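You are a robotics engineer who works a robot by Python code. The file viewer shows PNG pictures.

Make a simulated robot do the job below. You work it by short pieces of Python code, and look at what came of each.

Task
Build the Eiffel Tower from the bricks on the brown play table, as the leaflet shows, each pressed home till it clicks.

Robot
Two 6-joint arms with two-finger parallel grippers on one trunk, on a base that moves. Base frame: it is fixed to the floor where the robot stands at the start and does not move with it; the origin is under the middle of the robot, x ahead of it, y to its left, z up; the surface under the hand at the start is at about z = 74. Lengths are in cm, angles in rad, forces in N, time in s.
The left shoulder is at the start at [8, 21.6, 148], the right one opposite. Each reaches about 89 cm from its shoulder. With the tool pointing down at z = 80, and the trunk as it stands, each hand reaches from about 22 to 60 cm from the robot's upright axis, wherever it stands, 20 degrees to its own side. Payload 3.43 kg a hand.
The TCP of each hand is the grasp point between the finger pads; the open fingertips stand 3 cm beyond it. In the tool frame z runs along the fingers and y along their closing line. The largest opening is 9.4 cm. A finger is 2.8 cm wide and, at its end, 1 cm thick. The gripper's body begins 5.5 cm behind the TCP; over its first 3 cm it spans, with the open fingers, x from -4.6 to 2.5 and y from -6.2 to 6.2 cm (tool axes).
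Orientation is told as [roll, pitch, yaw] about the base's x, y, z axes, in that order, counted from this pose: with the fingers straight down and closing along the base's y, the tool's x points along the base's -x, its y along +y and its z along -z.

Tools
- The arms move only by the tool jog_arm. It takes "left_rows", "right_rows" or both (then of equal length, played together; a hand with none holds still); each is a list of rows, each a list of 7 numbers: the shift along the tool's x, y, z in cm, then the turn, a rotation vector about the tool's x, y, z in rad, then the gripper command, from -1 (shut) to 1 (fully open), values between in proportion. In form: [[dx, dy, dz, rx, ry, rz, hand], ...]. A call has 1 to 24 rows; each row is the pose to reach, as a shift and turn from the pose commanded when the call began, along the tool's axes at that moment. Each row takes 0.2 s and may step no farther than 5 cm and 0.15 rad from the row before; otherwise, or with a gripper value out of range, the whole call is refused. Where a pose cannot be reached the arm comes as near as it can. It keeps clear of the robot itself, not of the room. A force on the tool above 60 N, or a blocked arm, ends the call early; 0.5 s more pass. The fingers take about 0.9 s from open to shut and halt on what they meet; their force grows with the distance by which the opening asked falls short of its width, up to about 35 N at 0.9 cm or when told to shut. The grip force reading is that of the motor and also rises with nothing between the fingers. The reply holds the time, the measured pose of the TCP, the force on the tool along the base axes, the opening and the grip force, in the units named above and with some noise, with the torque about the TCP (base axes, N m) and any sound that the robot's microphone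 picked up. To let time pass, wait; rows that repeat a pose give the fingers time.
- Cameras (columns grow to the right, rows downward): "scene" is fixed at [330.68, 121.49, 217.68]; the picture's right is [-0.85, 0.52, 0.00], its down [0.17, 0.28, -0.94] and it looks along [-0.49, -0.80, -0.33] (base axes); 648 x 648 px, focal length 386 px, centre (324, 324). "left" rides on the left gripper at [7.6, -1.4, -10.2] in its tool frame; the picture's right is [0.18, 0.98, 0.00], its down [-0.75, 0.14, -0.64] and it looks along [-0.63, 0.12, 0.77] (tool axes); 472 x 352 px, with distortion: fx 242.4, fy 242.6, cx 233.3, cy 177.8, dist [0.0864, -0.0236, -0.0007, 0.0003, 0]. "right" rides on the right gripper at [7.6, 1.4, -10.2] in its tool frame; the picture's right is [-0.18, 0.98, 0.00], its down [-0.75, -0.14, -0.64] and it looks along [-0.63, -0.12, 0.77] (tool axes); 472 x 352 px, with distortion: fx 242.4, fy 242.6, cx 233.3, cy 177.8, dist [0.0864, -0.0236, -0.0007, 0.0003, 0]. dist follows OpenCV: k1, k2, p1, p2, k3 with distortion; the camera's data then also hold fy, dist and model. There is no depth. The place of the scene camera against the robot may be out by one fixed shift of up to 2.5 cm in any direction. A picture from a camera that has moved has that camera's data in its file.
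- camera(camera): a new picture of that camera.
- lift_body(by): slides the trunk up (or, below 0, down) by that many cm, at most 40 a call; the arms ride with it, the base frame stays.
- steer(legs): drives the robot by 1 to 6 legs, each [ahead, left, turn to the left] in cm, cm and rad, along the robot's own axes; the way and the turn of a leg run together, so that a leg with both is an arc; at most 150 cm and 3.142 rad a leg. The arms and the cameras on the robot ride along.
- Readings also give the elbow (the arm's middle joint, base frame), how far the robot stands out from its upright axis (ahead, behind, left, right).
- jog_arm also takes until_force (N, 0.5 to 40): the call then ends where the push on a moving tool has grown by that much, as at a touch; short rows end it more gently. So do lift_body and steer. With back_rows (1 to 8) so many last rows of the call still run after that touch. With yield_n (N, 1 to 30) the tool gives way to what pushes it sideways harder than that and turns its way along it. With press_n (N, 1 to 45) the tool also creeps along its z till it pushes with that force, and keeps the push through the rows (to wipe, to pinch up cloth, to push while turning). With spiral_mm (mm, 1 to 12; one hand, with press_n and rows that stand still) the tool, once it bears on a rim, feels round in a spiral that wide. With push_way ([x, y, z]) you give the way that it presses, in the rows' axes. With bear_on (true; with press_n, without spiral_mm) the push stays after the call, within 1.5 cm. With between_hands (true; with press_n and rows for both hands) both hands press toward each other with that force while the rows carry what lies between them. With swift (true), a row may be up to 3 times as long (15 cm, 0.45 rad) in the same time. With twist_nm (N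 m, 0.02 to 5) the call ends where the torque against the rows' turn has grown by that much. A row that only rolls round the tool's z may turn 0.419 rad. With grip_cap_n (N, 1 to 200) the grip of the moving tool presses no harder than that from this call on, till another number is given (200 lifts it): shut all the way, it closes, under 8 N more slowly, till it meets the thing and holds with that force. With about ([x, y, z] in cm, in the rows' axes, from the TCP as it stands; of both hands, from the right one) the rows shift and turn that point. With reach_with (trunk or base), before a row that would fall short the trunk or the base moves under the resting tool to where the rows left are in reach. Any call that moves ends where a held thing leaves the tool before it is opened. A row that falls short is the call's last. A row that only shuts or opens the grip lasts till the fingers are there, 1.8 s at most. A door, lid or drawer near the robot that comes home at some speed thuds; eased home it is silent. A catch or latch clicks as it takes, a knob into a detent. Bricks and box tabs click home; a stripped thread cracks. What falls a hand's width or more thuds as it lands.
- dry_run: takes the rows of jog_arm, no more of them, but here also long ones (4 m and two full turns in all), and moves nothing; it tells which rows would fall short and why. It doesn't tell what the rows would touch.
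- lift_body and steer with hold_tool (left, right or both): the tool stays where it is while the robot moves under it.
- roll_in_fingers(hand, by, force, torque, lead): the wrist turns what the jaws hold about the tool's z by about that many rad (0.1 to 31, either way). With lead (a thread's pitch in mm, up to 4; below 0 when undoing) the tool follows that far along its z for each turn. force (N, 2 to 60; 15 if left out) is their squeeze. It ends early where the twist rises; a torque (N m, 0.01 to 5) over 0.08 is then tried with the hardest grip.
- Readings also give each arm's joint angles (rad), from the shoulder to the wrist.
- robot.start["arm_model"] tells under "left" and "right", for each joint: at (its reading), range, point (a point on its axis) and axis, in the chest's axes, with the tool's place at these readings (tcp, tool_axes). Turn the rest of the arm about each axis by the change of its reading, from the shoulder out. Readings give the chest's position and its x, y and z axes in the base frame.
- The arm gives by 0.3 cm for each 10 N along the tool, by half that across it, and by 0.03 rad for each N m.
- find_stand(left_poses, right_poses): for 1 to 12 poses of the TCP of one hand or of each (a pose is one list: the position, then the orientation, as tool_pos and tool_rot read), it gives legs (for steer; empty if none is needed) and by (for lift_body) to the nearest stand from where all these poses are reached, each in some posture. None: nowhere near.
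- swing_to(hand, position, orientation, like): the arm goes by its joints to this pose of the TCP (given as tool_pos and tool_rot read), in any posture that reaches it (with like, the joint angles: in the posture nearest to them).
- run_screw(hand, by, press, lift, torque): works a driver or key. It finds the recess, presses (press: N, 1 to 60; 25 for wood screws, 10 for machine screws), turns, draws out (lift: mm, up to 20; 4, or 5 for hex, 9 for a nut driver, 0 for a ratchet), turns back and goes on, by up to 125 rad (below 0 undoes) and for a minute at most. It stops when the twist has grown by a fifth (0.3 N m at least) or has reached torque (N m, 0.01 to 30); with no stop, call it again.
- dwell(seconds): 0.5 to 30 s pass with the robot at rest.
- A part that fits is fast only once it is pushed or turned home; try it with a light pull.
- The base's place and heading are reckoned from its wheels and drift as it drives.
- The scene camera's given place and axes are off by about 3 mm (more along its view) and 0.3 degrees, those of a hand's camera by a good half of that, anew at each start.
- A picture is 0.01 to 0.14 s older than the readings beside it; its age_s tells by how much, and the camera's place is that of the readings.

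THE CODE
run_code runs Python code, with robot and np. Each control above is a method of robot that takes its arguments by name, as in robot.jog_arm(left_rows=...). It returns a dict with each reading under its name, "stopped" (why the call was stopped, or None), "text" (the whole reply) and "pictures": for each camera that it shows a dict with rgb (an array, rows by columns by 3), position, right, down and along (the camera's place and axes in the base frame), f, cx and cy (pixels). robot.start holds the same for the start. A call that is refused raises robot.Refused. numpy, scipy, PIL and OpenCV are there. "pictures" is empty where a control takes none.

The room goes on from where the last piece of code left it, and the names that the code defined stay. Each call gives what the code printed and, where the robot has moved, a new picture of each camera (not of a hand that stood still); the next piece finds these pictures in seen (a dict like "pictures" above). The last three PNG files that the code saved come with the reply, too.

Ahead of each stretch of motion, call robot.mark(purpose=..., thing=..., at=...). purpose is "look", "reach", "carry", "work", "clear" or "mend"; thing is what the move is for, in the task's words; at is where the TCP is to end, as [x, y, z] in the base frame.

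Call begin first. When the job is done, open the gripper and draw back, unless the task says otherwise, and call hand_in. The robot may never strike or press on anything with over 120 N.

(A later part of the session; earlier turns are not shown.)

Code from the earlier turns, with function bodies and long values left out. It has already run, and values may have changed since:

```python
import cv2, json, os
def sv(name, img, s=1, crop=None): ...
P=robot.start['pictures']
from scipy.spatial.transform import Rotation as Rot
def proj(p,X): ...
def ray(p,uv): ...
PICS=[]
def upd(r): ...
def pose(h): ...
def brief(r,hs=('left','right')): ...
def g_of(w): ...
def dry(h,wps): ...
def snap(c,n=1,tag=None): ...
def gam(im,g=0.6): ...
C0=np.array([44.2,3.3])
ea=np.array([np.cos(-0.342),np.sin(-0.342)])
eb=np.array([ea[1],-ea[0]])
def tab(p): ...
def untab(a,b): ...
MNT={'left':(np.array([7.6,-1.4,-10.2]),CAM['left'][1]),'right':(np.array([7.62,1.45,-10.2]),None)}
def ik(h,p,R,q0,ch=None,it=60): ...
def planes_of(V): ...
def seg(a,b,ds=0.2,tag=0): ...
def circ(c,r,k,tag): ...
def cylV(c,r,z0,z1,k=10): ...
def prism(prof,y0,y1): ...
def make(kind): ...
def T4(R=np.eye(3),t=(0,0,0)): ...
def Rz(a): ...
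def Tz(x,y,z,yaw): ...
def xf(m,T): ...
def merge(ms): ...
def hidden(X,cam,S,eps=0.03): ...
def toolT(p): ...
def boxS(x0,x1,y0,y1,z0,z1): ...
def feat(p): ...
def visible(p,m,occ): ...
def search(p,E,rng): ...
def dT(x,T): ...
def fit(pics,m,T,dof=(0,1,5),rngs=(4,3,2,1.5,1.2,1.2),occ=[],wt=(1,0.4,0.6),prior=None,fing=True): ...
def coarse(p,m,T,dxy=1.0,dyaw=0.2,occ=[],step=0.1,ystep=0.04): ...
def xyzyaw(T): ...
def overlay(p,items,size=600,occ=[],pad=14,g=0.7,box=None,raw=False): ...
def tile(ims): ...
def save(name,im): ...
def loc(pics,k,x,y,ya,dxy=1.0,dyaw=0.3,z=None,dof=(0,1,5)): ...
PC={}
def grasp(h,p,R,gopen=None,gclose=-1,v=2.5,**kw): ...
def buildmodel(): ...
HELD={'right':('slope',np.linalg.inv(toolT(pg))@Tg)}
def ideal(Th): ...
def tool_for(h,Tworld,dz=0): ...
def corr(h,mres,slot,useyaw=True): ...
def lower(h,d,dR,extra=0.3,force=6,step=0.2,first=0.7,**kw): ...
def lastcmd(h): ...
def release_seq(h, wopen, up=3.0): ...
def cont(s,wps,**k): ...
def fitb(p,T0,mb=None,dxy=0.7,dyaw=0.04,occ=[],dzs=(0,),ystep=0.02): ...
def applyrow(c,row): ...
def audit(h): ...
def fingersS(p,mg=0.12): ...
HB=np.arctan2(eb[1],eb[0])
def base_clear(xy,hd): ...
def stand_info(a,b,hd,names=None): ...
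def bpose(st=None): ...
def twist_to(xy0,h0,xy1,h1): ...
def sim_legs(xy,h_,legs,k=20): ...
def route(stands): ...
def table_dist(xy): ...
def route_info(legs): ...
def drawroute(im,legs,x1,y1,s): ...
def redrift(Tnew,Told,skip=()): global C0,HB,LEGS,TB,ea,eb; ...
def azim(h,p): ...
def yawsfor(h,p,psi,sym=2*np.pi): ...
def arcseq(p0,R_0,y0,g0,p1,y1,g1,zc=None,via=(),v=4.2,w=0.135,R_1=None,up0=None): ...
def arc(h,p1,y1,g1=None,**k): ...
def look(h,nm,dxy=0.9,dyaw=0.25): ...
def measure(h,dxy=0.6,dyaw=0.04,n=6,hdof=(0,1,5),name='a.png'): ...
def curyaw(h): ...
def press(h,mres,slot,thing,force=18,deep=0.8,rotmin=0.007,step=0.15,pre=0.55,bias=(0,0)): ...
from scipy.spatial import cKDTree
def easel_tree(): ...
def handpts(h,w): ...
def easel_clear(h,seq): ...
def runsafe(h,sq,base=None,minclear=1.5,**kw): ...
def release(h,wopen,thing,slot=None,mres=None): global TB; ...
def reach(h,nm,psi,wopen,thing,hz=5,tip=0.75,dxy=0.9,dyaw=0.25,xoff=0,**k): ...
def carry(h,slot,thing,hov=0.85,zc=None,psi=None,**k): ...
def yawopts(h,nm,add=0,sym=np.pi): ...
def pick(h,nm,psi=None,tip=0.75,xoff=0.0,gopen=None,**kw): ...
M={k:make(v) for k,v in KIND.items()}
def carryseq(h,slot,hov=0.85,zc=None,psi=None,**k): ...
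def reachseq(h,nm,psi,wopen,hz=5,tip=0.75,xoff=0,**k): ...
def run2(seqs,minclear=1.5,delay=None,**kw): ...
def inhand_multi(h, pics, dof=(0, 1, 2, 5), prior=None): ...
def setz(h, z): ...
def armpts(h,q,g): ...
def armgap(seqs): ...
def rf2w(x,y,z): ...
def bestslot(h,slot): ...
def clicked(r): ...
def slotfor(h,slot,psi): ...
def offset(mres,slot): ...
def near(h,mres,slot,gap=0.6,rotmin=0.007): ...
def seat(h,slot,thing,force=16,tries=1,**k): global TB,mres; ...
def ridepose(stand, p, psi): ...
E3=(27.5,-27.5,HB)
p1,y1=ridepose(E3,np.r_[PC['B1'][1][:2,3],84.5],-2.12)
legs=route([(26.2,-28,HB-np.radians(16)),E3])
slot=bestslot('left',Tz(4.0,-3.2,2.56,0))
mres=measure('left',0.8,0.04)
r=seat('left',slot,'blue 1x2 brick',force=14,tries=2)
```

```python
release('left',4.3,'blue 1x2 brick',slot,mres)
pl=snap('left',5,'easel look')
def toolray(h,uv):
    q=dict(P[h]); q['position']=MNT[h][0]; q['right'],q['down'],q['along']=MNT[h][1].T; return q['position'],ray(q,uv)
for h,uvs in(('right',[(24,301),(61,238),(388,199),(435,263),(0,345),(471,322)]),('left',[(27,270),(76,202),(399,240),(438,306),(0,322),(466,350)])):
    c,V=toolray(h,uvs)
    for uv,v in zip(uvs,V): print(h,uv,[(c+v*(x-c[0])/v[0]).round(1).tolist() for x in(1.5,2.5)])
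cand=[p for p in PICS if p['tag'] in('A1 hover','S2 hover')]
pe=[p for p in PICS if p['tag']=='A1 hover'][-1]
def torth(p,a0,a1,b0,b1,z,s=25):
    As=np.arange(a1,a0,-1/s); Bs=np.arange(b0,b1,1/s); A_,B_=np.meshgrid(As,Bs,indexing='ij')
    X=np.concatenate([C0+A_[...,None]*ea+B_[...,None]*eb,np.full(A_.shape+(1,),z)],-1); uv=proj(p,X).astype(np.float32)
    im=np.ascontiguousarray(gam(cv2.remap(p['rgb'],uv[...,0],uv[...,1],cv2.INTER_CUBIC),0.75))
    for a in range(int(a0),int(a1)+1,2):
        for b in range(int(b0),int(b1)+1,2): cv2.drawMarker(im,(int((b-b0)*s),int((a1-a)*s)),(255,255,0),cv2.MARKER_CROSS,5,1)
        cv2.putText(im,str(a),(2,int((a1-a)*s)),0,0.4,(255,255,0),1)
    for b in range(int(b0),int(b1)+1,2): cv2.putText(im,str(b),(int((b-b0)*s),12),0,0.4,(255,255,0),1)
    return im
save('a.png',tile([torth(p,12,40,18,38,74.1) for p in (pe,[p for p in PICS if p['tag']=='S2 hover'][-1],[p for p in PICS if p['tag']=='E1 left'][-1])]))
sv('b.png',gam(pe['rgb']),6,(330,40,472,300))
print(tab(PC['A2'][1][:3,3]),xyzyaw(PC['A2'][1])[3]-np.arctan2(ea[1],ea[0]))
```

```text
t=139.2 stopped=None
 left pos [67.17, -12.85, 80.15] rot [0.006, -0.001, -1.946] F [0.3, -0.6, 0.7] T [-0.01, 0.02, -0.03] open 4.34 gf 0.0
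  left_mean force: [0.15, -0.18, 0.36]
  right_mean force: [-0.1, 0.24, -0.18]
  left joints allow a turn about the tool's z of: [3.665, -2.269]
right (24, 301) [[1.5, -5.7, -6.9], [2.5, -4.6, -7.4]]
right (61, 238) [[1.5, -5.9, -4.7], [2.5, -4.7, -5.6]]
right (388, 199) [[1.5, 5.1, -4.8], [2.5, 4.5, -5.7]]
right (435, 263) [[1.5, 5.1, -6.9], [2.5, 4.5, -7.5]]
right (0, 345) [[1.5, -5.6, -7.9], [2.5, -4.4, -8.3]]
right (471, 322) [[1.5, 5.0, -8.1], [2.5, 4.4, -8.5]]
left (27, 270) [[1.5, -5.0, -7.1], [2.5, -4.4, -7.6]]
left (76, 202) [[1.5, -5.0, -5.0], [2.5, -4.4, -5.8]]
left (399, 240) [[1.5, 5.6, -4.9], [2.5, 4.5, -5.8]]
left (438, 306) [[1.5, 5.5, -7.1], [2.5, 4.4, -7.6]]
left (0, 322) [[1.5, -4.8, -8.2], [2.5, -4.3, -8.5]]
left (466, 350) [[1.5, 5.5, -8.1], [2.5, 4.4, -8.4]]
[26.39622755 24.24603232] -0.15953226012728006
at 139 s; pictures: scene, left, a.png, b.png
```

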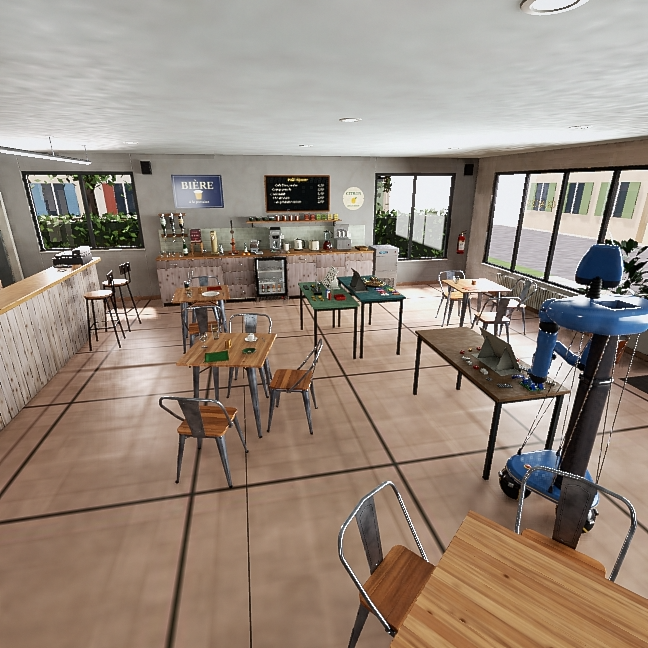

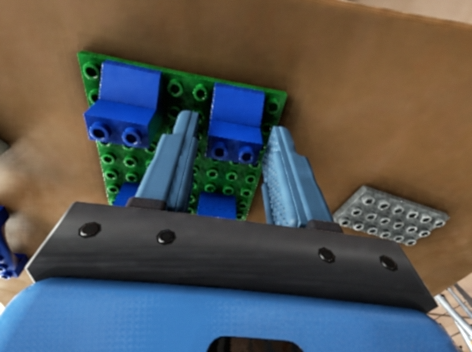

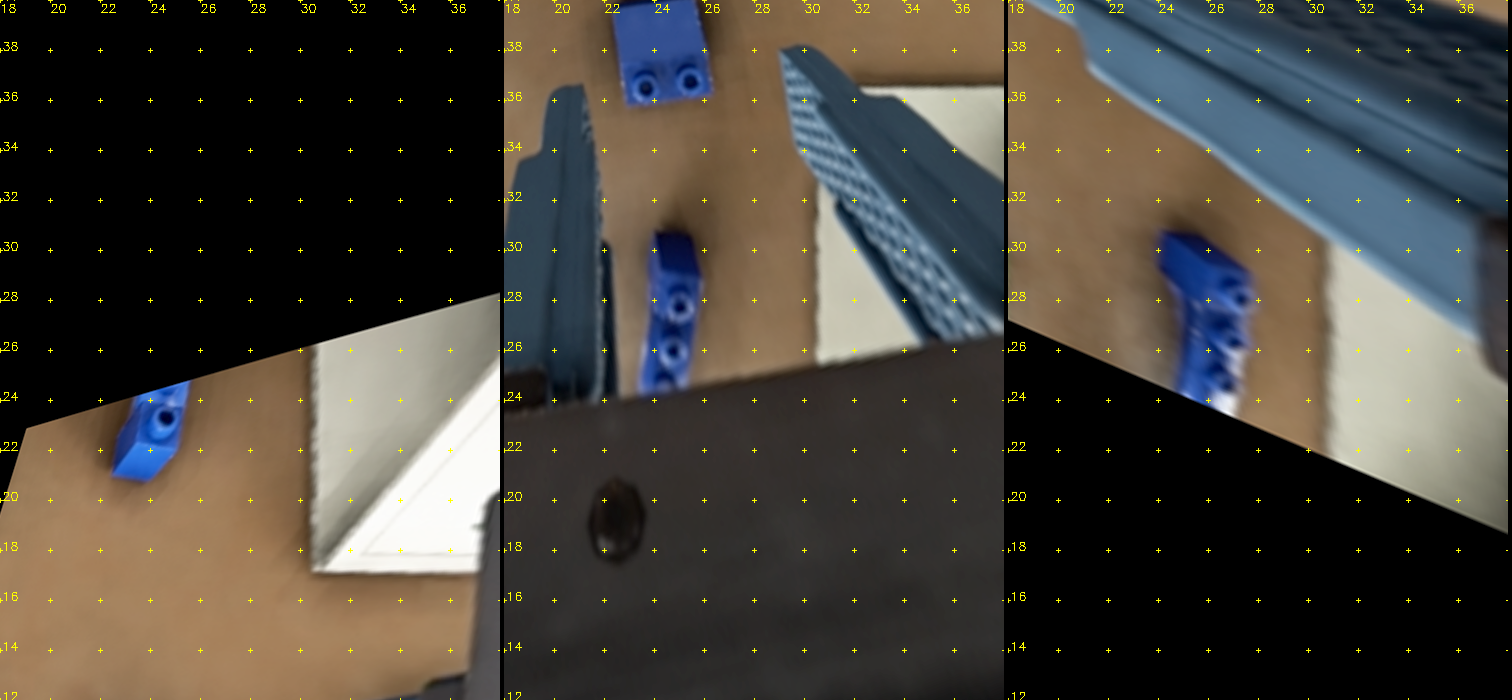

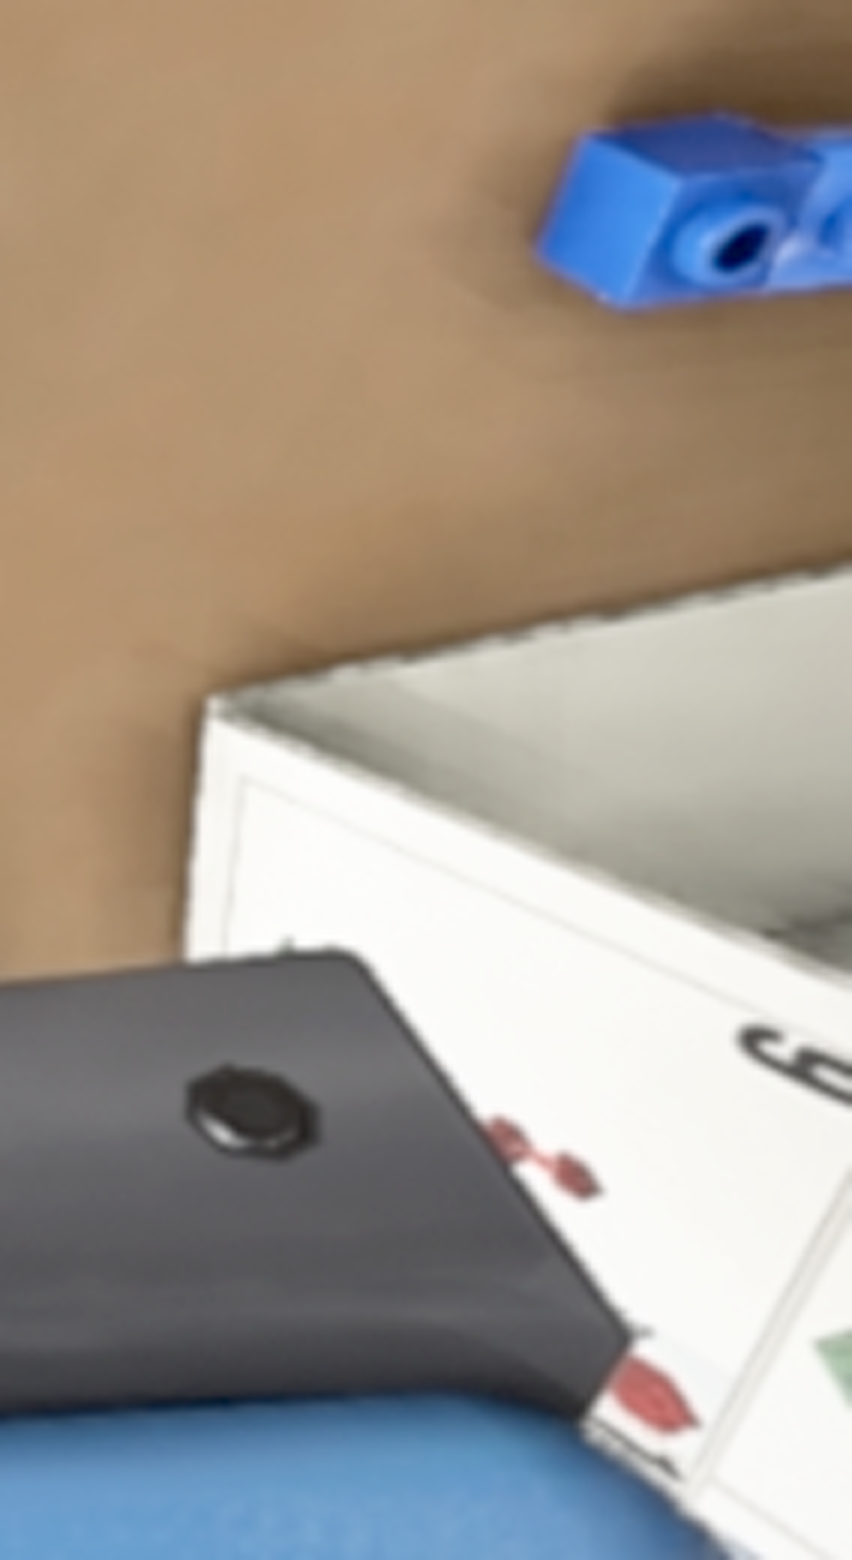

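```python
def easel_tree():
    pts=[]
    for b in np.arange(30.45,72.8,0.7):
        for s in np.arange(0,30.1,0.5): pts.append((17.1+s*.5,b,74.3+s*.866))
        for a in np.arange(17,36.6,1): pts.append((a,b,74.3))
    for b in(40.5,63):
        for s in np.arange(0,25,1):
            for f in np.linspace(0,1,12): pts.append(((17.1+s*.5)*(1-f)+36*f,b,(74.3+s*.866)*(1-f)+74.3*f))
    return cKDTree(pts)
ETREE=easel_tree()
def handpts(h,w):
    Y=max(4.6,w/2+1.6)
    S=[(x,y,z,0) for x in(-4.6,-2.8,-1,0.8,2.5) for y in(-Y,-2,2,Y) for z in(-5.5,-7,-8.5,-10.5,-13)]
    S+=[(x,s*(w/2+t),z,0) for x in(-1.4,1.4) for s in(-1,1) for z,t in((3,1),(1,1.6),(-2,2.0))]
    S+=[(7.6,1.4 if h=='right' else -1.4,-10.8,3),(5,0,-13,3),(0,0,-16,4.2),(0,0,-20.5,4.5)]
    return np.array(S)
psi=[y for y in yawopts('left','A2') if y<-3][0]
sL=reachseq('left','A2',psi,3.6,hz=4.5,zc=84.8,via=[untab(28,19)]); print(armgap({'left':sL}))
robot.mark(purpose='reach',thing='blue arch',at=[*PC['A2'][1][:2,3],77.7])
r=run2({'left':sL},minclear=1.2)
pk=look('left','A2',0.9,0.1); print(tab(PC['A2'][1][:3,3]))
save('b.png',torth(pk,12,40,18,38,74.1))
```

```text
left yaw -1.95 -3.65
(10.0, 5, (np.int64(3), np.int64(112)))
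left rows 15 ik 0.0 [1.18 1.1  0.71 2.86 0.15 1.75] easel (1.3, 14, 98)
t=142.7 stopped=None
 left pos [59.94, -28.99, 82.27] rot [0.005, -0.003, 2.632] F [-0.2, -0.1, -0.1] T [-0.01, -0.01, 0.01] open 3.65 gf 0.1
  left joints allow a turn about the tool's z of: [1.745, -4.189]
A2 [ 59.322 -28.397  73.95   -0.513] {'rms': 0.38, 'n': 268, 'w': 104.0, 'sd': array([0.014, 0.01 , 0.003])} moved [-0.63  0.56  0.   -0.  ]
[25.61212709 23.93375761]
at 143 s; pictures: scene, left, a.png, b.png
```

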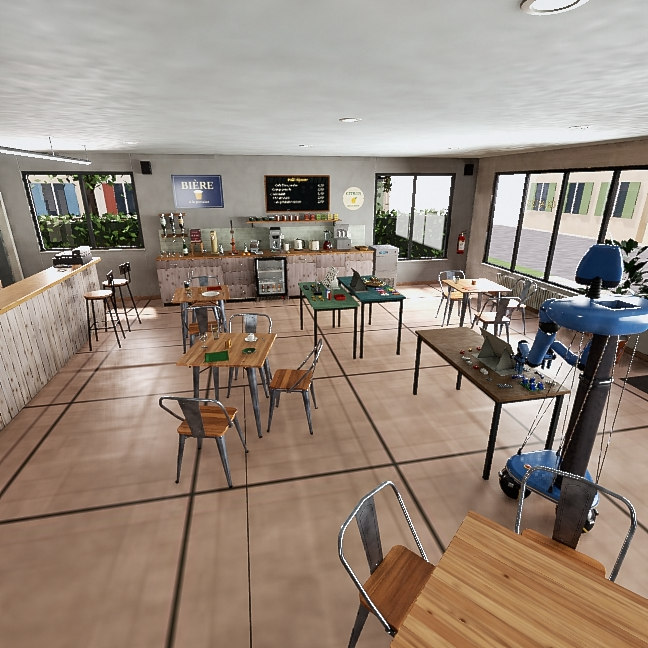

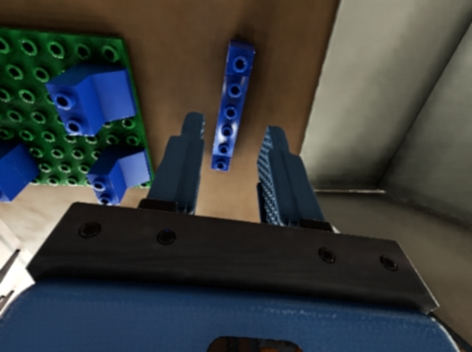

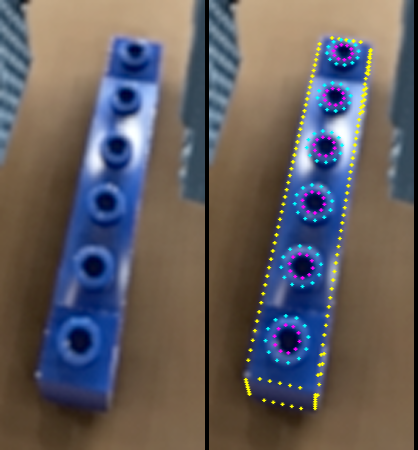

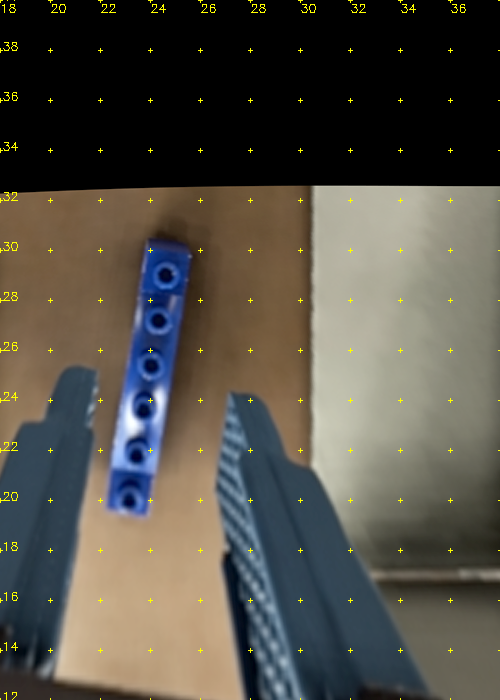

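```python
pg=pick('left','A2')
slot=slotfor('left',Tz(0,-4.0,4.48,0),-1.95)
p0=pose('left')[0]
r=carry('left',slot,'blue arch',zc=85.3,via=[untab(26.5,19)],hov=0.9)
mres=measure('left',0.8,0.04)
```

```text
t=144.5 stopped=None
 left pos [59.21, -28.32, 77.79] rot [0.002, -0.002, 2.634] F [-0.3, 0.2, 0.0] T [0.03, -0.02, -0.03] open 1.46 gf 35.0
  left_mean force: [0.11, 0.08, 0.01]
  right_mean force: [-0.04, 0.15, 0.13]
  left joints allow a turn about the tool's z of: [1.745, -4.189]
in hand [0.195 0.004 3.799] turn [-0.001  0.001  0.014] {'rms': 0.38, 'n': 180, 'w': 61.0, 'sd': array([0.012, 0.011, 0.003])} 
 z free [ 0.223 -0.009  3.704] {'rms': 0.36, 'n': 179, 'w': 64.0, 'sd': array([0.022, 0.011, 0.053, 0.003])}
yaw -3.6491853071795863 -1.9500066397035845
rows 15 ik 0.0 [1.27 1.19 0.77 2.86 0.15 1.78] easel (1.7, 0, 99)
t=147.9 stopped=None
 left pos [66.39, -17.28, 83.28] rot [0.004, 0.002, -1.952] F [-0.4, 0.2, 0.7] T [0.01, 0.02, -0.02] open 1.46 gf 35.2
  left joints allow a turn about the tool's z of: [3.491, -2.443]
held [ 0.207 -0.012  3.799] turn [-0.001  0.001  0.006] {'rms': 0.4, 'n': 179, 'w': 58.0, 'sd': array([0.011, 0.012, 0.003])}
build [ 62.725 -15.555  73.97    1.193] {'rms': 0.37, 'n': 1088, 'w': 374.0, 'sd': array([0.007, 0.005, 0.017, 0.001])}
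held in build [ 0.068 -4.127  5.385 -0.011] tool tilt [0.0026 0.0028]
at 148 s; pictures: scene, left, b.png, a.png
```

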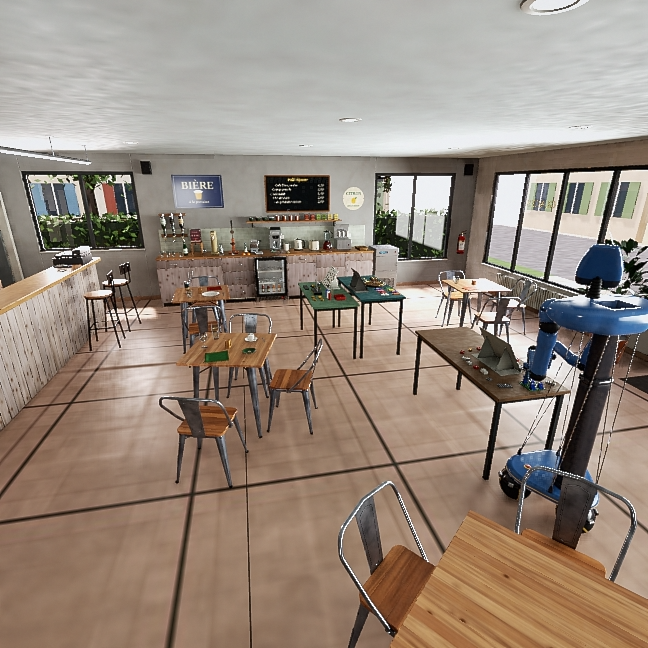

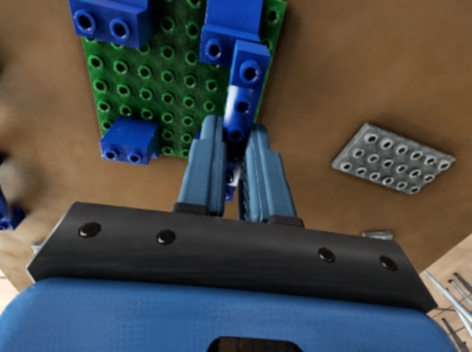

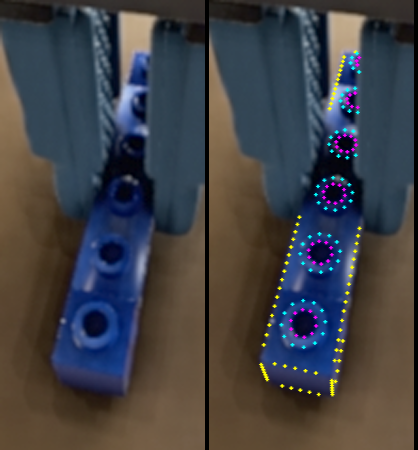

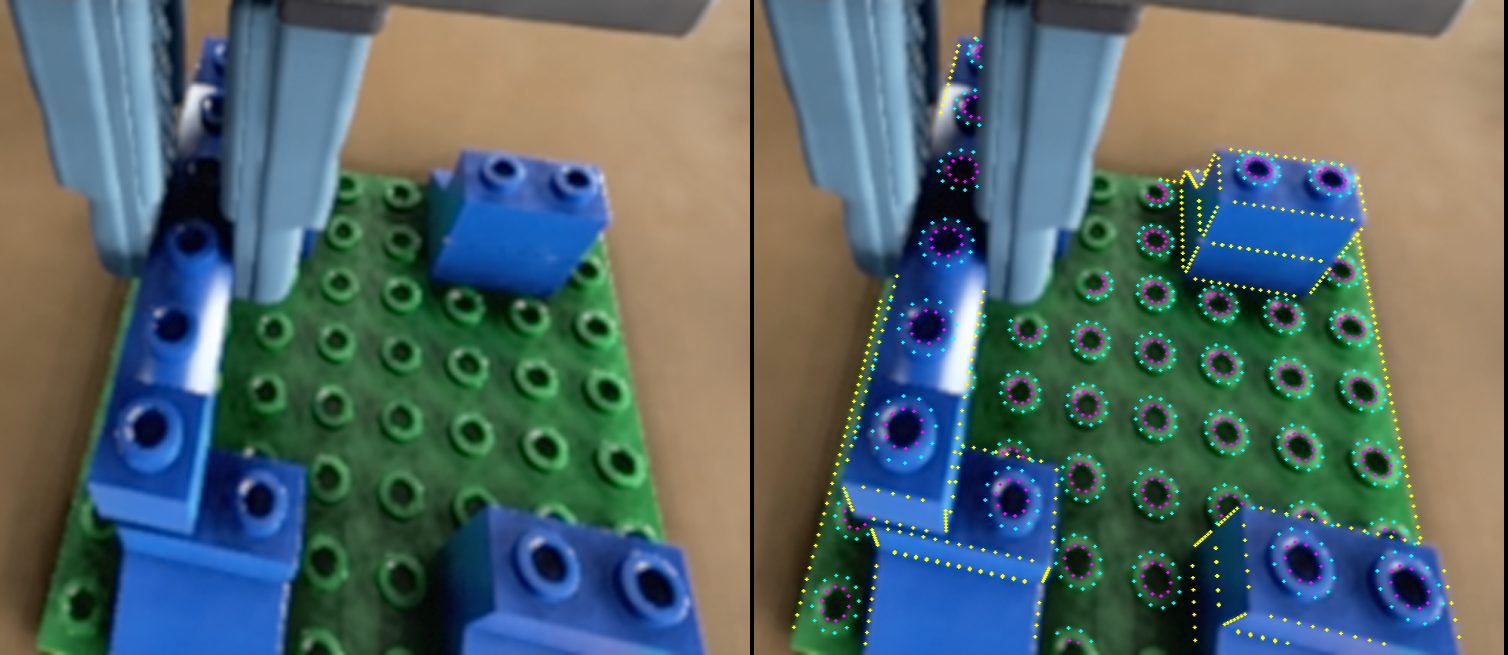

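```python
LONG=('arch','p36','b24','ws','p44')
def corr(h,mres,slot):
    p,Tt,Tw,Tb,Tb4=mres
    tgt=Tb4@slot; d=tgt[:3,3]-Tw[:3,3]
    Ti=Tt@ideal(np.linalg.inv(Tt)@Tw); rv=Rot.from_matrix(tgt[:3,:3]@Ti[:3,:3].T).as_rotvec()
    if HELD[h][0] in LONG: rv[2]=0.8*Rot.from_matrix(tgt[:3,:3]@Tw[:3,:3].T).as_rotvec()[2]+0.2*rv[2]
    return d,Rot.from_rotvec(rv).as_matrix()
_=inhand_multi('left',[pg,mres[0]],(0,1,2,4,5))
r=seat('left',slot,'blue arch',force=18,tries=2,rotmin=0.005)
```

```text
in hand [ 0.214 -0.005  3.762] turn [-0.001  0.004  0.013] {'rms': 0.4, 'n': 360, 'w': 116.0, 'sd': array([0.02 , 0.01 , 0.037, 0.006, 0.002])}
shift [-0.141 -0.017 -0.905] turn [0.     0.     0.0096]
t=150.9 stopped=stopped in row 11 (left hand): the force on the tool changed by as much as was asked; the commanded pose now lies on the row's line, as far along as the tool got
 left pos [66.29, -17.25, 82.27] rot [0.004, -0.002, -1.944] F [-0.1, -0.1, 0.9] T [-0.13, 0.02, 0.01] open 1.46 gf 35.1
  left joints allow a turn about the tool's z of: [3.491, -2.443]
  heard: click
  stopped in row 11 (left hand): the force on the tool changed by as much as was asked; the commanded pose now lies on the row's line, as far along as the tool got
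seat [ 66.25 -17.3   82.38]
held [1.970e-01 1.000e-03 3.799e+00] turn [-0.001  0.001  0.012] {'rms': 0.41, 'n': 179, 'w': 52.0, 'sd': array([0.011, 0.012, 0.003])}
build [ 62.502 -15.541  73.908   1.192] {'rms': 0.37, 'n': 1070, 'w': 361.0, 'sd': array([0.007, 0.005, 0.016, 0.001])}
held in build [ 0.009 -3.993  4.442 -0.007] tool tilt [0.0028 0.0006]
OFFSET [ 0.009  0.007 -0.038] CLICK
at 151 s; pictures: scene, left, a.png
```

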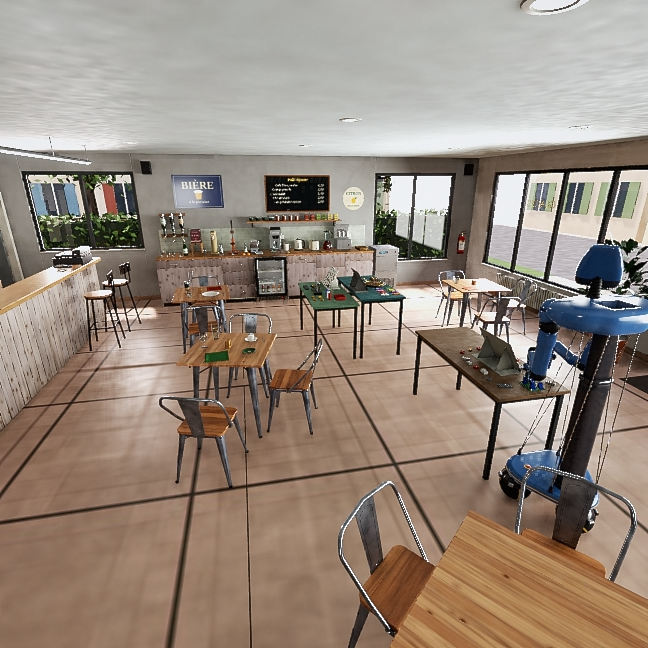

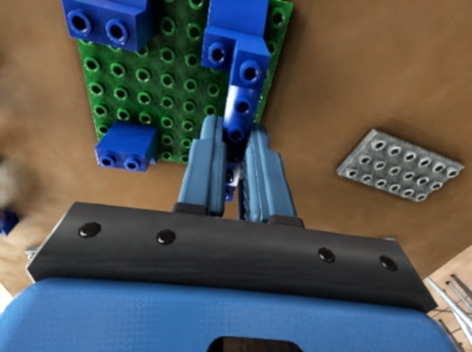

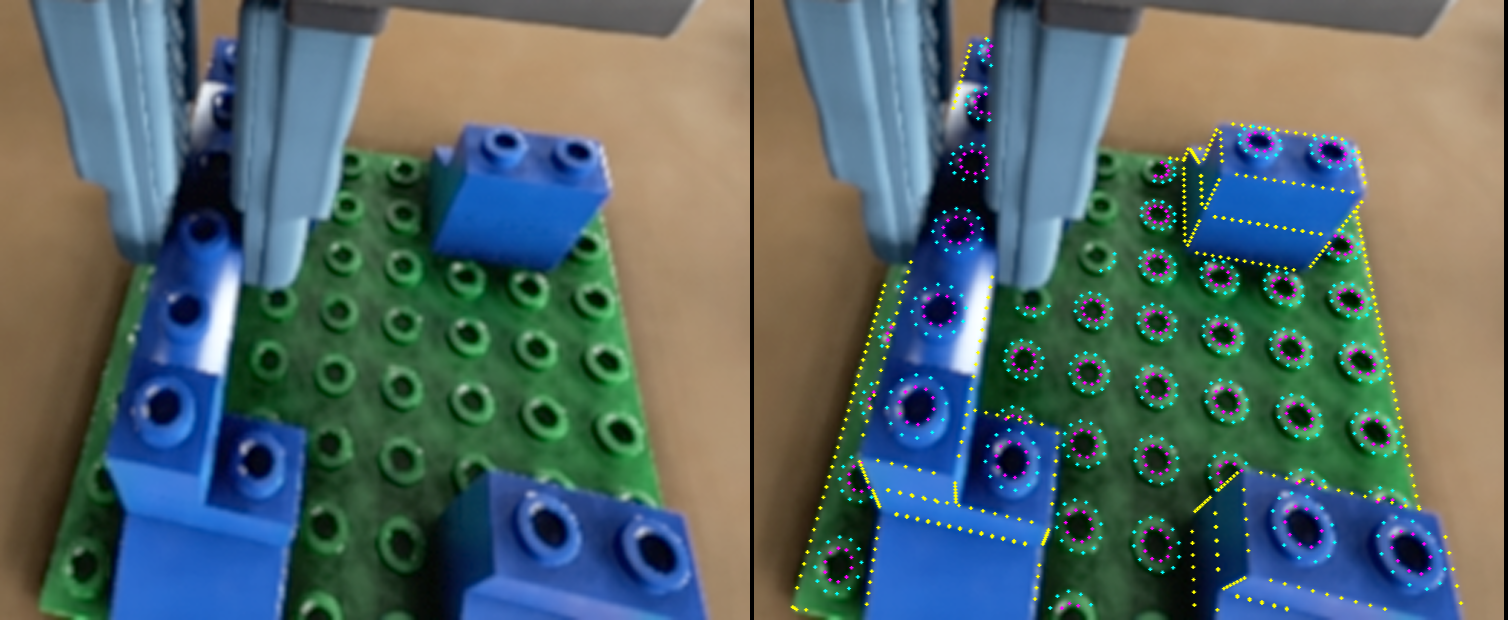

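```python
release('left',2.8,'blue arch',slot,mres)
sL=reachseq('left','G2',yawopts('left','G2')[0],9.4,hz=4.2,zc=86.3,via=[untab(36,13)])
kA,TA=PC['A1']; psiA=yawopts('right','A1')[0]
sR=reachseq('right','A1',psiA,3.6,hz=4)
print(armgap({'left':sL,'right':sR}))
robot.mark(purpose='reach',thing='blue arch',at=[*TA[:2,3],77.7])
r=run2({'left':sL,'right':sR})
pkL=look('left','G2',0.6,0.08); os.replace('a.png','c.png')
pk=look('right','A1',0.6,0.08)
pg=pick('right','A1')
slot=bestslot('right',Tz(0,4.0,4.48,0))
sR=carryseq('right',slot,hov=0.9,zc=85.3); print(armgap({'right':sR}))
robot.mark(purpose='carry',thing='blue arch',at=(sR[-1][0]-[0,0,.9]).tolist())
r=run2({'right':sR})
mres=measure('right',0.8,0.04)
```

```text
t=151.8 stopped=None
 left pos [66.32, -17.18, 82.19] rot [0.005, -0.002, -1.943] F [-0.3, 0.3, -0.5] T [-0.01, 0.0, 0.01] open 2.76 gf 0.0
  left_mean force: [-0.23, -0.26, 0.52]
  right_mean force: [-0.18, -0.11, -0.19]
  left joints allow a turn about the tool's z of: [3.491, -2.443]
left yaw -1.94 -2.14
right yaw -2.01 -2.03
(11.6, 0, (np.int64(3), np.int64(112)))
left rows 7 ik 0.0 [1.27 1.12 0.64 2.86 0.1  2.42] easel (13.3, 3, 9)
right rows 2 ik 0.0 [1.84 1.36 0.97 2.86 0.2  2.87] easel (10.1, 1, 103)
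hands apart 24.7
t=153.6 stopped=None
 left pos [79.98, -26.31, 81.91] rot [0.003, 0.006, -2.147] F [0.0, 0.2, -0.4] T [0.0, -0.02, 0.01] open 9.4 gf 0.0
 right pos [41.83, -21.86, 81.54] rot [-0.002, -0.001, -2.033] F [-1.0, -0.5, 0.1] T [-0.01, 0.02, 0.01] open 3.64 gf 0.1
  left joints allow a turn about the tool's z of: [2.793, -2.967]
  right joints allow a turn about the tool's z of: [2.793, -3.142]
G2 [ 79.911 -26.303  73.95    0.992] {'rms': 0.32, 'n': 581, 'w': 222.0, 'sd': array([0.008, 0.007, 0.002])} moved [-0.1  -0.24  0.   -0.01]
A1 [ 41.853 -21.715  73.95    1.11 ] {'rms': 0.32, 'n': 268, 'w': 123.0, 'sd': array([0.009, 0.011, 0.002])} moved [-0.02 -0.02  0.    0.  ]
t=155.6 stopped=None
 right pos [42.07, -21.79, 77.92] rot [-0.002, -0.001, -2.033] F [0.3, 0.7, -0.9] T [0.04, -0.02, 0.01] open 1.45 gf 34.9
  left_mean force: [-0.04, -0.01, 0.06]
  right_mean force: [-0.37, -0.06, -0.12]
  right joints allow a turn about the tool's z of: [2.793, -3.142]
in hand [ 0.017 -0.102  3.767] turn [ 0.    -0.002  0.011] {'rms': 0.3, 'n': 177, 'w': 70.0, 'sd': array([0.011, 0.011, 0.003])} 
 z free [-0.007 -0.113  3.845] {'rms': 0.29, 'n': 178, 'w': 72.0, 'sd': array([0.019, 0.018, 0.057, 0.003])}
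turn by 0.08 to -1.95
right yaw -2.03 -1.95
(12.6, 7, (np.int64(2), np.int64(16)))
right rows 8 ik 0.0 [1.42 1.1  0.66 2.86 0.13 2.53] easel (10.7, 0, 15)
t=157.6 stopped=None
 right pos [58.76, -13.95, 83.05] rot [0.001, -0.001, -1.946] F [-0.3, 0.0, -0.2] T [0.02, -0.02, 0.01] open 1.45 gf 34.4
  right joints allow a turn about the tool's z of: [2.443, -3.316]
held [ 0.009 -0.099  3.767] turn [ 0.    -0.002  0.011] {'rms': 0.36, 'n': 176, 'w': 61.0, 'sd': array([0.012, 0.011, 0.003])}
build [ 62.492 -15.407  73.81    1.195] {'rms': 0.35, 'n': 1188, 'w': 432.0, 'sd': array([0.004, 0.006, 0.014, 0.001])}
held in build [-0.039  4.288  5.48  -0.01 ] tool tilt [ 0.0017 -0.0012]
at 158 s; pictures: scene, right, left, c.png, b.png, a.png
```

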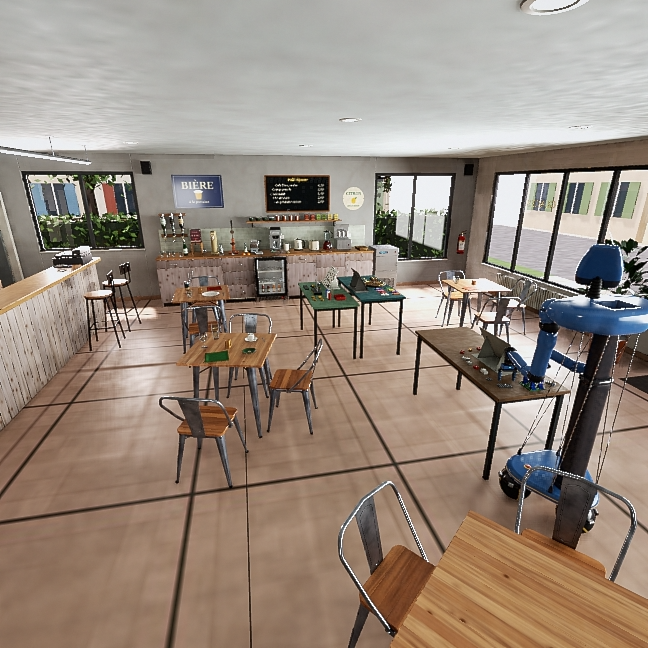

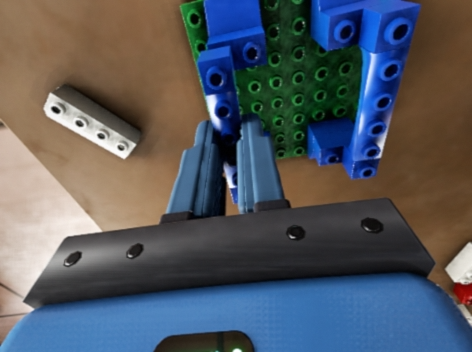

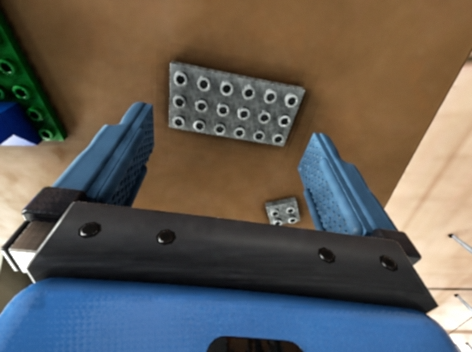

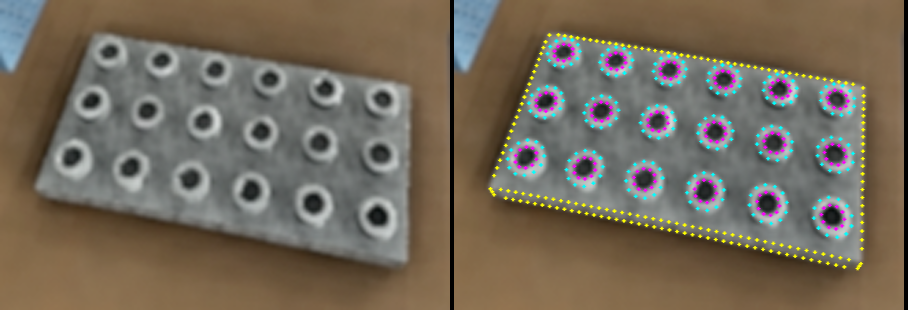

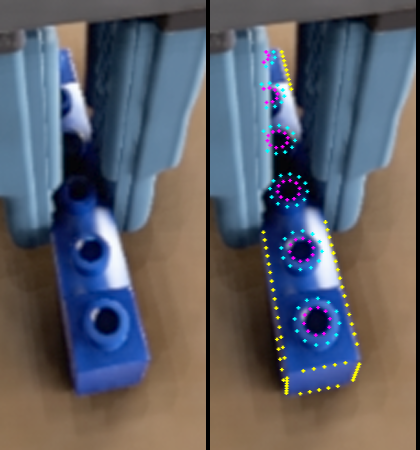

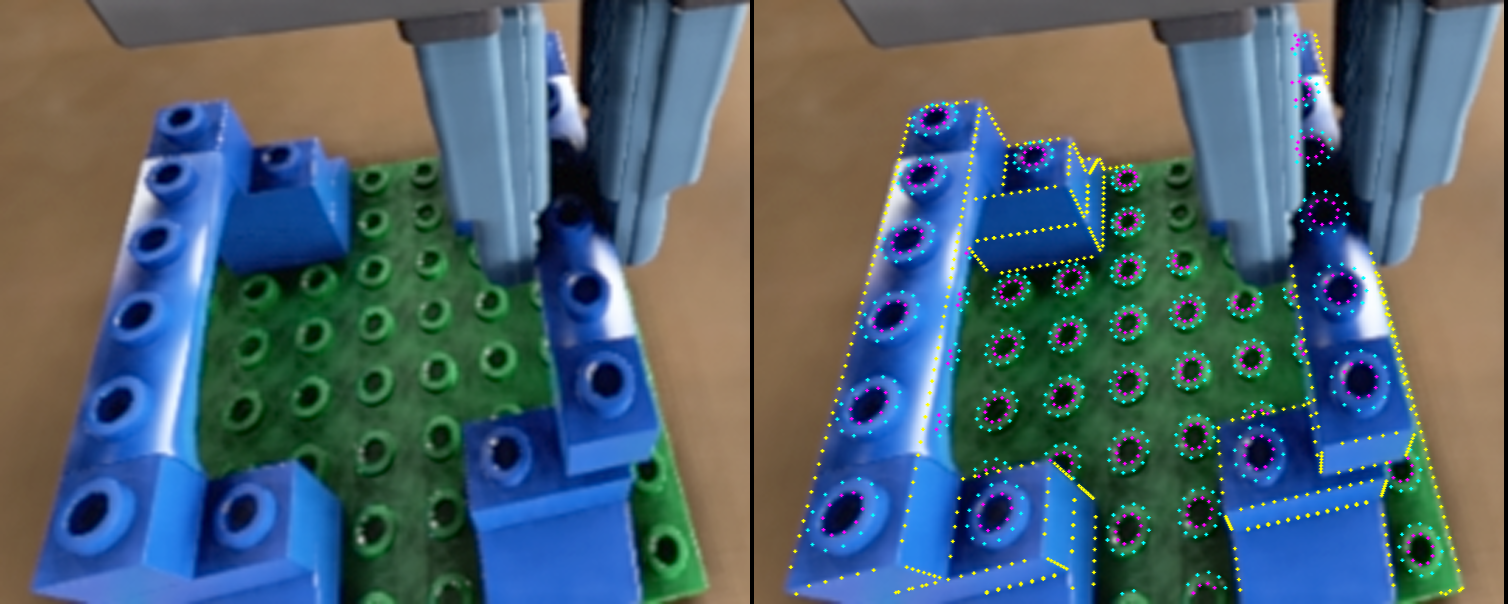

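```python
def corr(h,mres,slot):
    p,Tt,Tw,Tb,Tb4=mres
    tgt=Tb4@slot; d=tgt[:3,3]-Tw[:3,3]
    Ti=Tt@ideal(np.linalg.inv(Tt)@Tw); rv=Rot.from_matrix(tgt[:3,:3]@Ti[:3,:3].T).as_rotvec()
    w=dict(arch=0.4,p36=0.9,b24=0.7,ws=0.6,p44=0.9).get(HELD[h][0],0)
    rv[2]=w*Rot.from_matrix(tgt[:3,:3]@Tw[:3,:3].T).as_rotvec()[2]+(1-w)*rv[2]
    return d,Rot.from_rotvec(rv).as_matrix()
r=seat('right',slot,'blue arch',force=18,tries=2,rotmin=0.005)
```

```text
near [ 0.283 -0.069 -1.   ] [0. 0. 0.]
t=158.4 stopped=None
 right pos [59.08, -13.95, 82.78] rot [0.001, -0.001, -1.946] F [0.0, -0.6, -0.1] T [-0.01, 0.03, -0.01] open 1.45 gf 34.9
  right joints allow a turn about the tool's z of: [2.443, -3.491]
held [ 0.009 -0.098  3.767] turn [ 0.    -0.002  0.01 ] {'rms': 0.35, 'n': 176, 'w': 62.0, 'sd': array([0.012, 0.011, 0.003])}
build [ 62.442 -15.345  73.927   1.193] {'rms': 0.35, 'n': 1189, 'w': 443.0, 'sd': array([0.004, 0.006, 0.013, 0.001])}
held in build [-0.011  3.901  5.033 -0.009] tool tilt [-0.     -0.0009]
shift [-0.088  0.047 -0.553] turn [0. 0. 0.]
t=161.1 stopped=stopped in row 11 (right hand): the force on the tool changed by as much as was asked; the commanded pose now lies on the row's line, as far along as the tool got
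 right pos [58.95, -14.03, 82.38] rot [0.001, -0.001, -1.946] F [-0.6, 0.0, 0.1] T [0.04, -0.02, -0.03] open 1.45 gf 35.4
  right joints allow a turn about the tool's z of: [2.443, -3.316]
  heard: click
  stopped in row 11 (right hand): the force on the tool changed by as much as was asked; the commanded pose now lies on the row's line, as far along as the tool got
seat [ 58.99 -13.9   82.23]
held [ 0.005 -0.099  3.767] turn [ 0.    -0.002  0.008] {'rms': 0.35, 'n': 176, 'w': 61.0, 'sd': array([0.012, 0.012, 0.003])}
build [ 62.425 -15.454  73.863   1.189] {'rms': 0.36, 'n': 1200, 'w': 429.0, 'sd': array([0.004, 0.006, 0.012, 0.001])}
held in build [ 1.500e-02  4.010e+00  4.599e+00 -3.000e-03] tool tilt [0.0004 0.    ]
OFFSET [0.015 0.01  0.119] CLICK
at 161 s; pictures: scene, right, a.png
```

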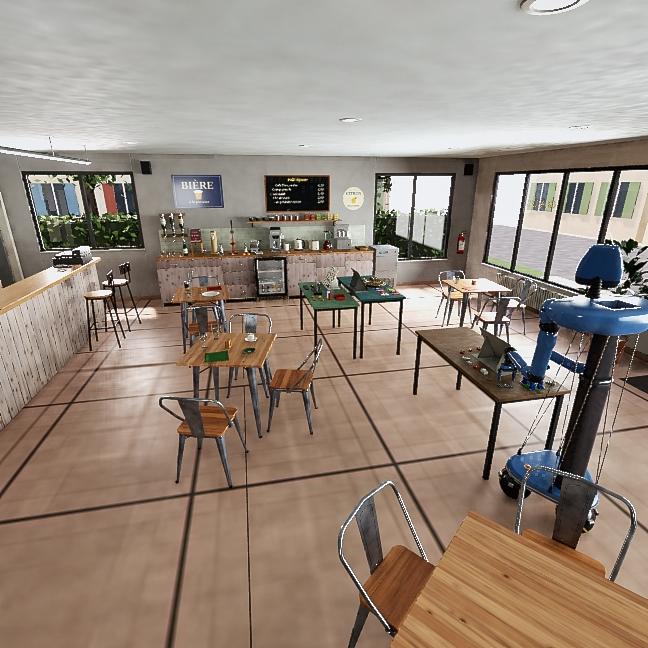

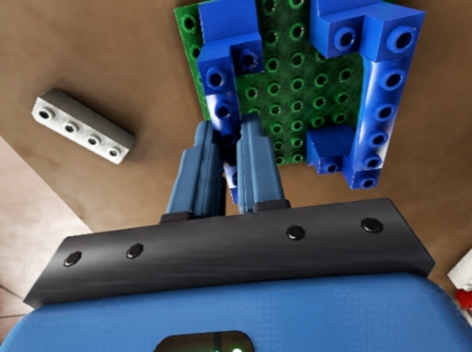

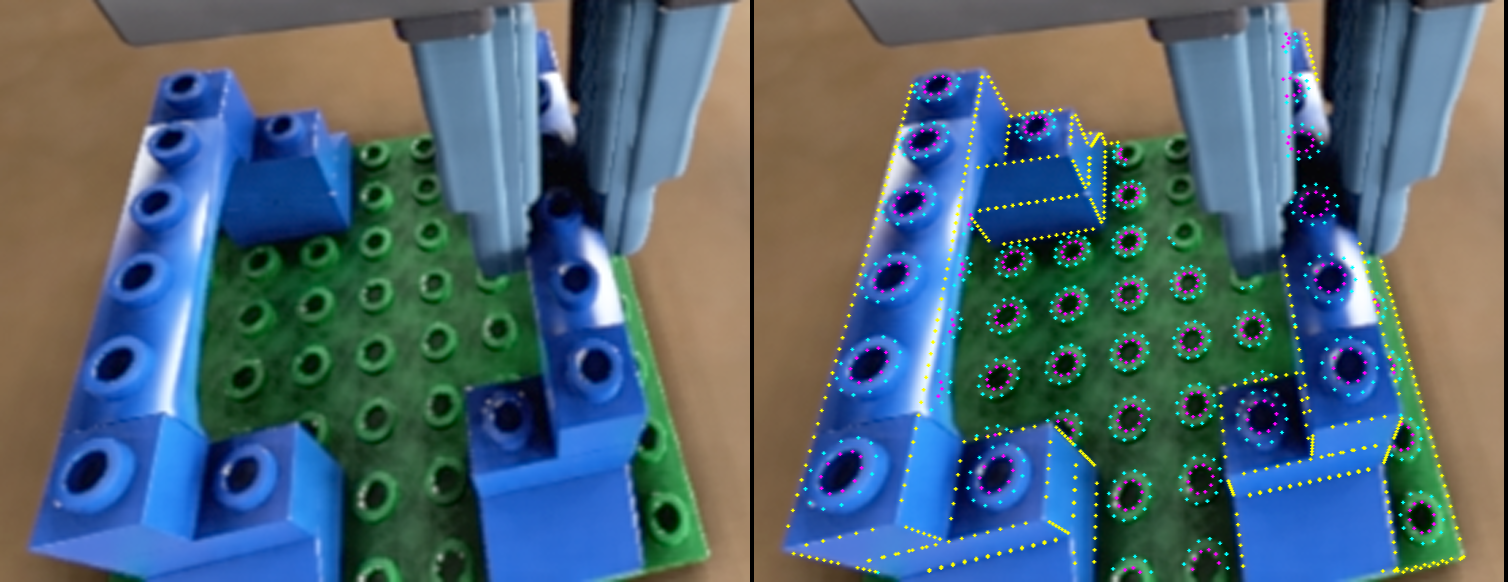

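```python
release('right',2.8,'blue arch',slot,mres)
PC['G1']=('p36',PC['G1'][1]); print(tab(PC['G1'][1][:3,3]),yawopts('right','G1',np.pi/2))
sR=reachseq('right','G1',yawopts('right','G1',np.pi/2)[0],6.6,hz=6.5,tip=0.12,zc=86.2,via=[untab(11,22)])
robot.mark(purpose='reach',thing='grey 3x6 plate',at=[*PC['G1'][1][:2,3],77.1])
r=run2({'right':sR})
r=upd(robot.lift_body(by=-2.4)); brief(r); print(r['chest position'])
pkL=look('left','G2',0.4,0.04); os.replace('a.png','c.png')
pk=look('right','G1',1.0,0.1)
for nm_,p_ in(('G2',pkL),('G1',pk)): print(nm_,'z free',xyzyaw(fit(p_,M['p36'],PC[nm_][1],dof=(0,1,2,5),rngs=(2,1.5,1.2,1.2))[0]).round(3))
print(dry('right',[(np.r_[PC['G1'][1][:2,3],76.8],pose('right')[1],0)]))
```

```text
t=161.8 stopped=None
 right pos [58.95, -14.01, 82.35] rot [0.001, -0.001, -1.946] F [-0.1, 0.5, 0.8] T [0.0, -0.02, -0.02] open 2.85 gf 0.1
  left_mean force: [0.23, 0.18, 0.17]
  right_mean force: [-0.27, 0.23, 0.54]
  right joints allow a turn about the tool's z of: [2.443, -3.316]
[10.12803296 37.79301531] [np.float64(-1.6954813978186498)]
right yaw -1.95 -1.7
right rows 10 ik 0.0 [1.42 1.1  0.67 2.86 0.11 2.54] easel (5.3, 9, 103)
t=164.3 stopped=None
 right pos [39.94, -35.85, 83.41] rot [0.005, -0.002, -1.701] F [0.0, -0.3, 0.9] T [-0.02, 0.01, -0.02] open 6.59 gf 0.0
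  right joints allow a turn about the tool's z of: [3.142, -2.793]
t=165.3 stopped=None
 left pos [79.97, -26.23, 79.67] rot [0.003, 0.005, -2.145] F [0.0, 0.2, 0.5] T [-0.01, 0.01, 0.02] open 9.4 gf 0.1
 right pos [40.03, -35.85, 80.96] rot [0.005, -0.004, -1.701] F [-0.6, -0.2, 0.0] T [0.02, -0.02, 0.02] open 6.59 gf 0.0
[78.85, 19.27, 133.51]
G2 [ 79.685 -26.381  73.95    0.991] {'rms': 0.34, 'n': 580, 'w': 221.0, 'sd': array([0.007, 0.006, 0.002])} moved [-0.23 -0.08  0.   -0.  ]
G1 [ 39.915 -35.754  73.95   -0.135] {'rms': 0.38, 'n': 558, 'w': 189.0, 'sd': array([0.007, 0.007, 0.002])} moved [-0.11  0.34  0.1  -0.01]
G2 z free [ 79.701 -26.356  74.026   0.991]
G1 z free [ 39.93  -35.729  74.032  -0.134]
every row is in reach
at 165 s; pictures: scene, right, left, c.png, a.png
```

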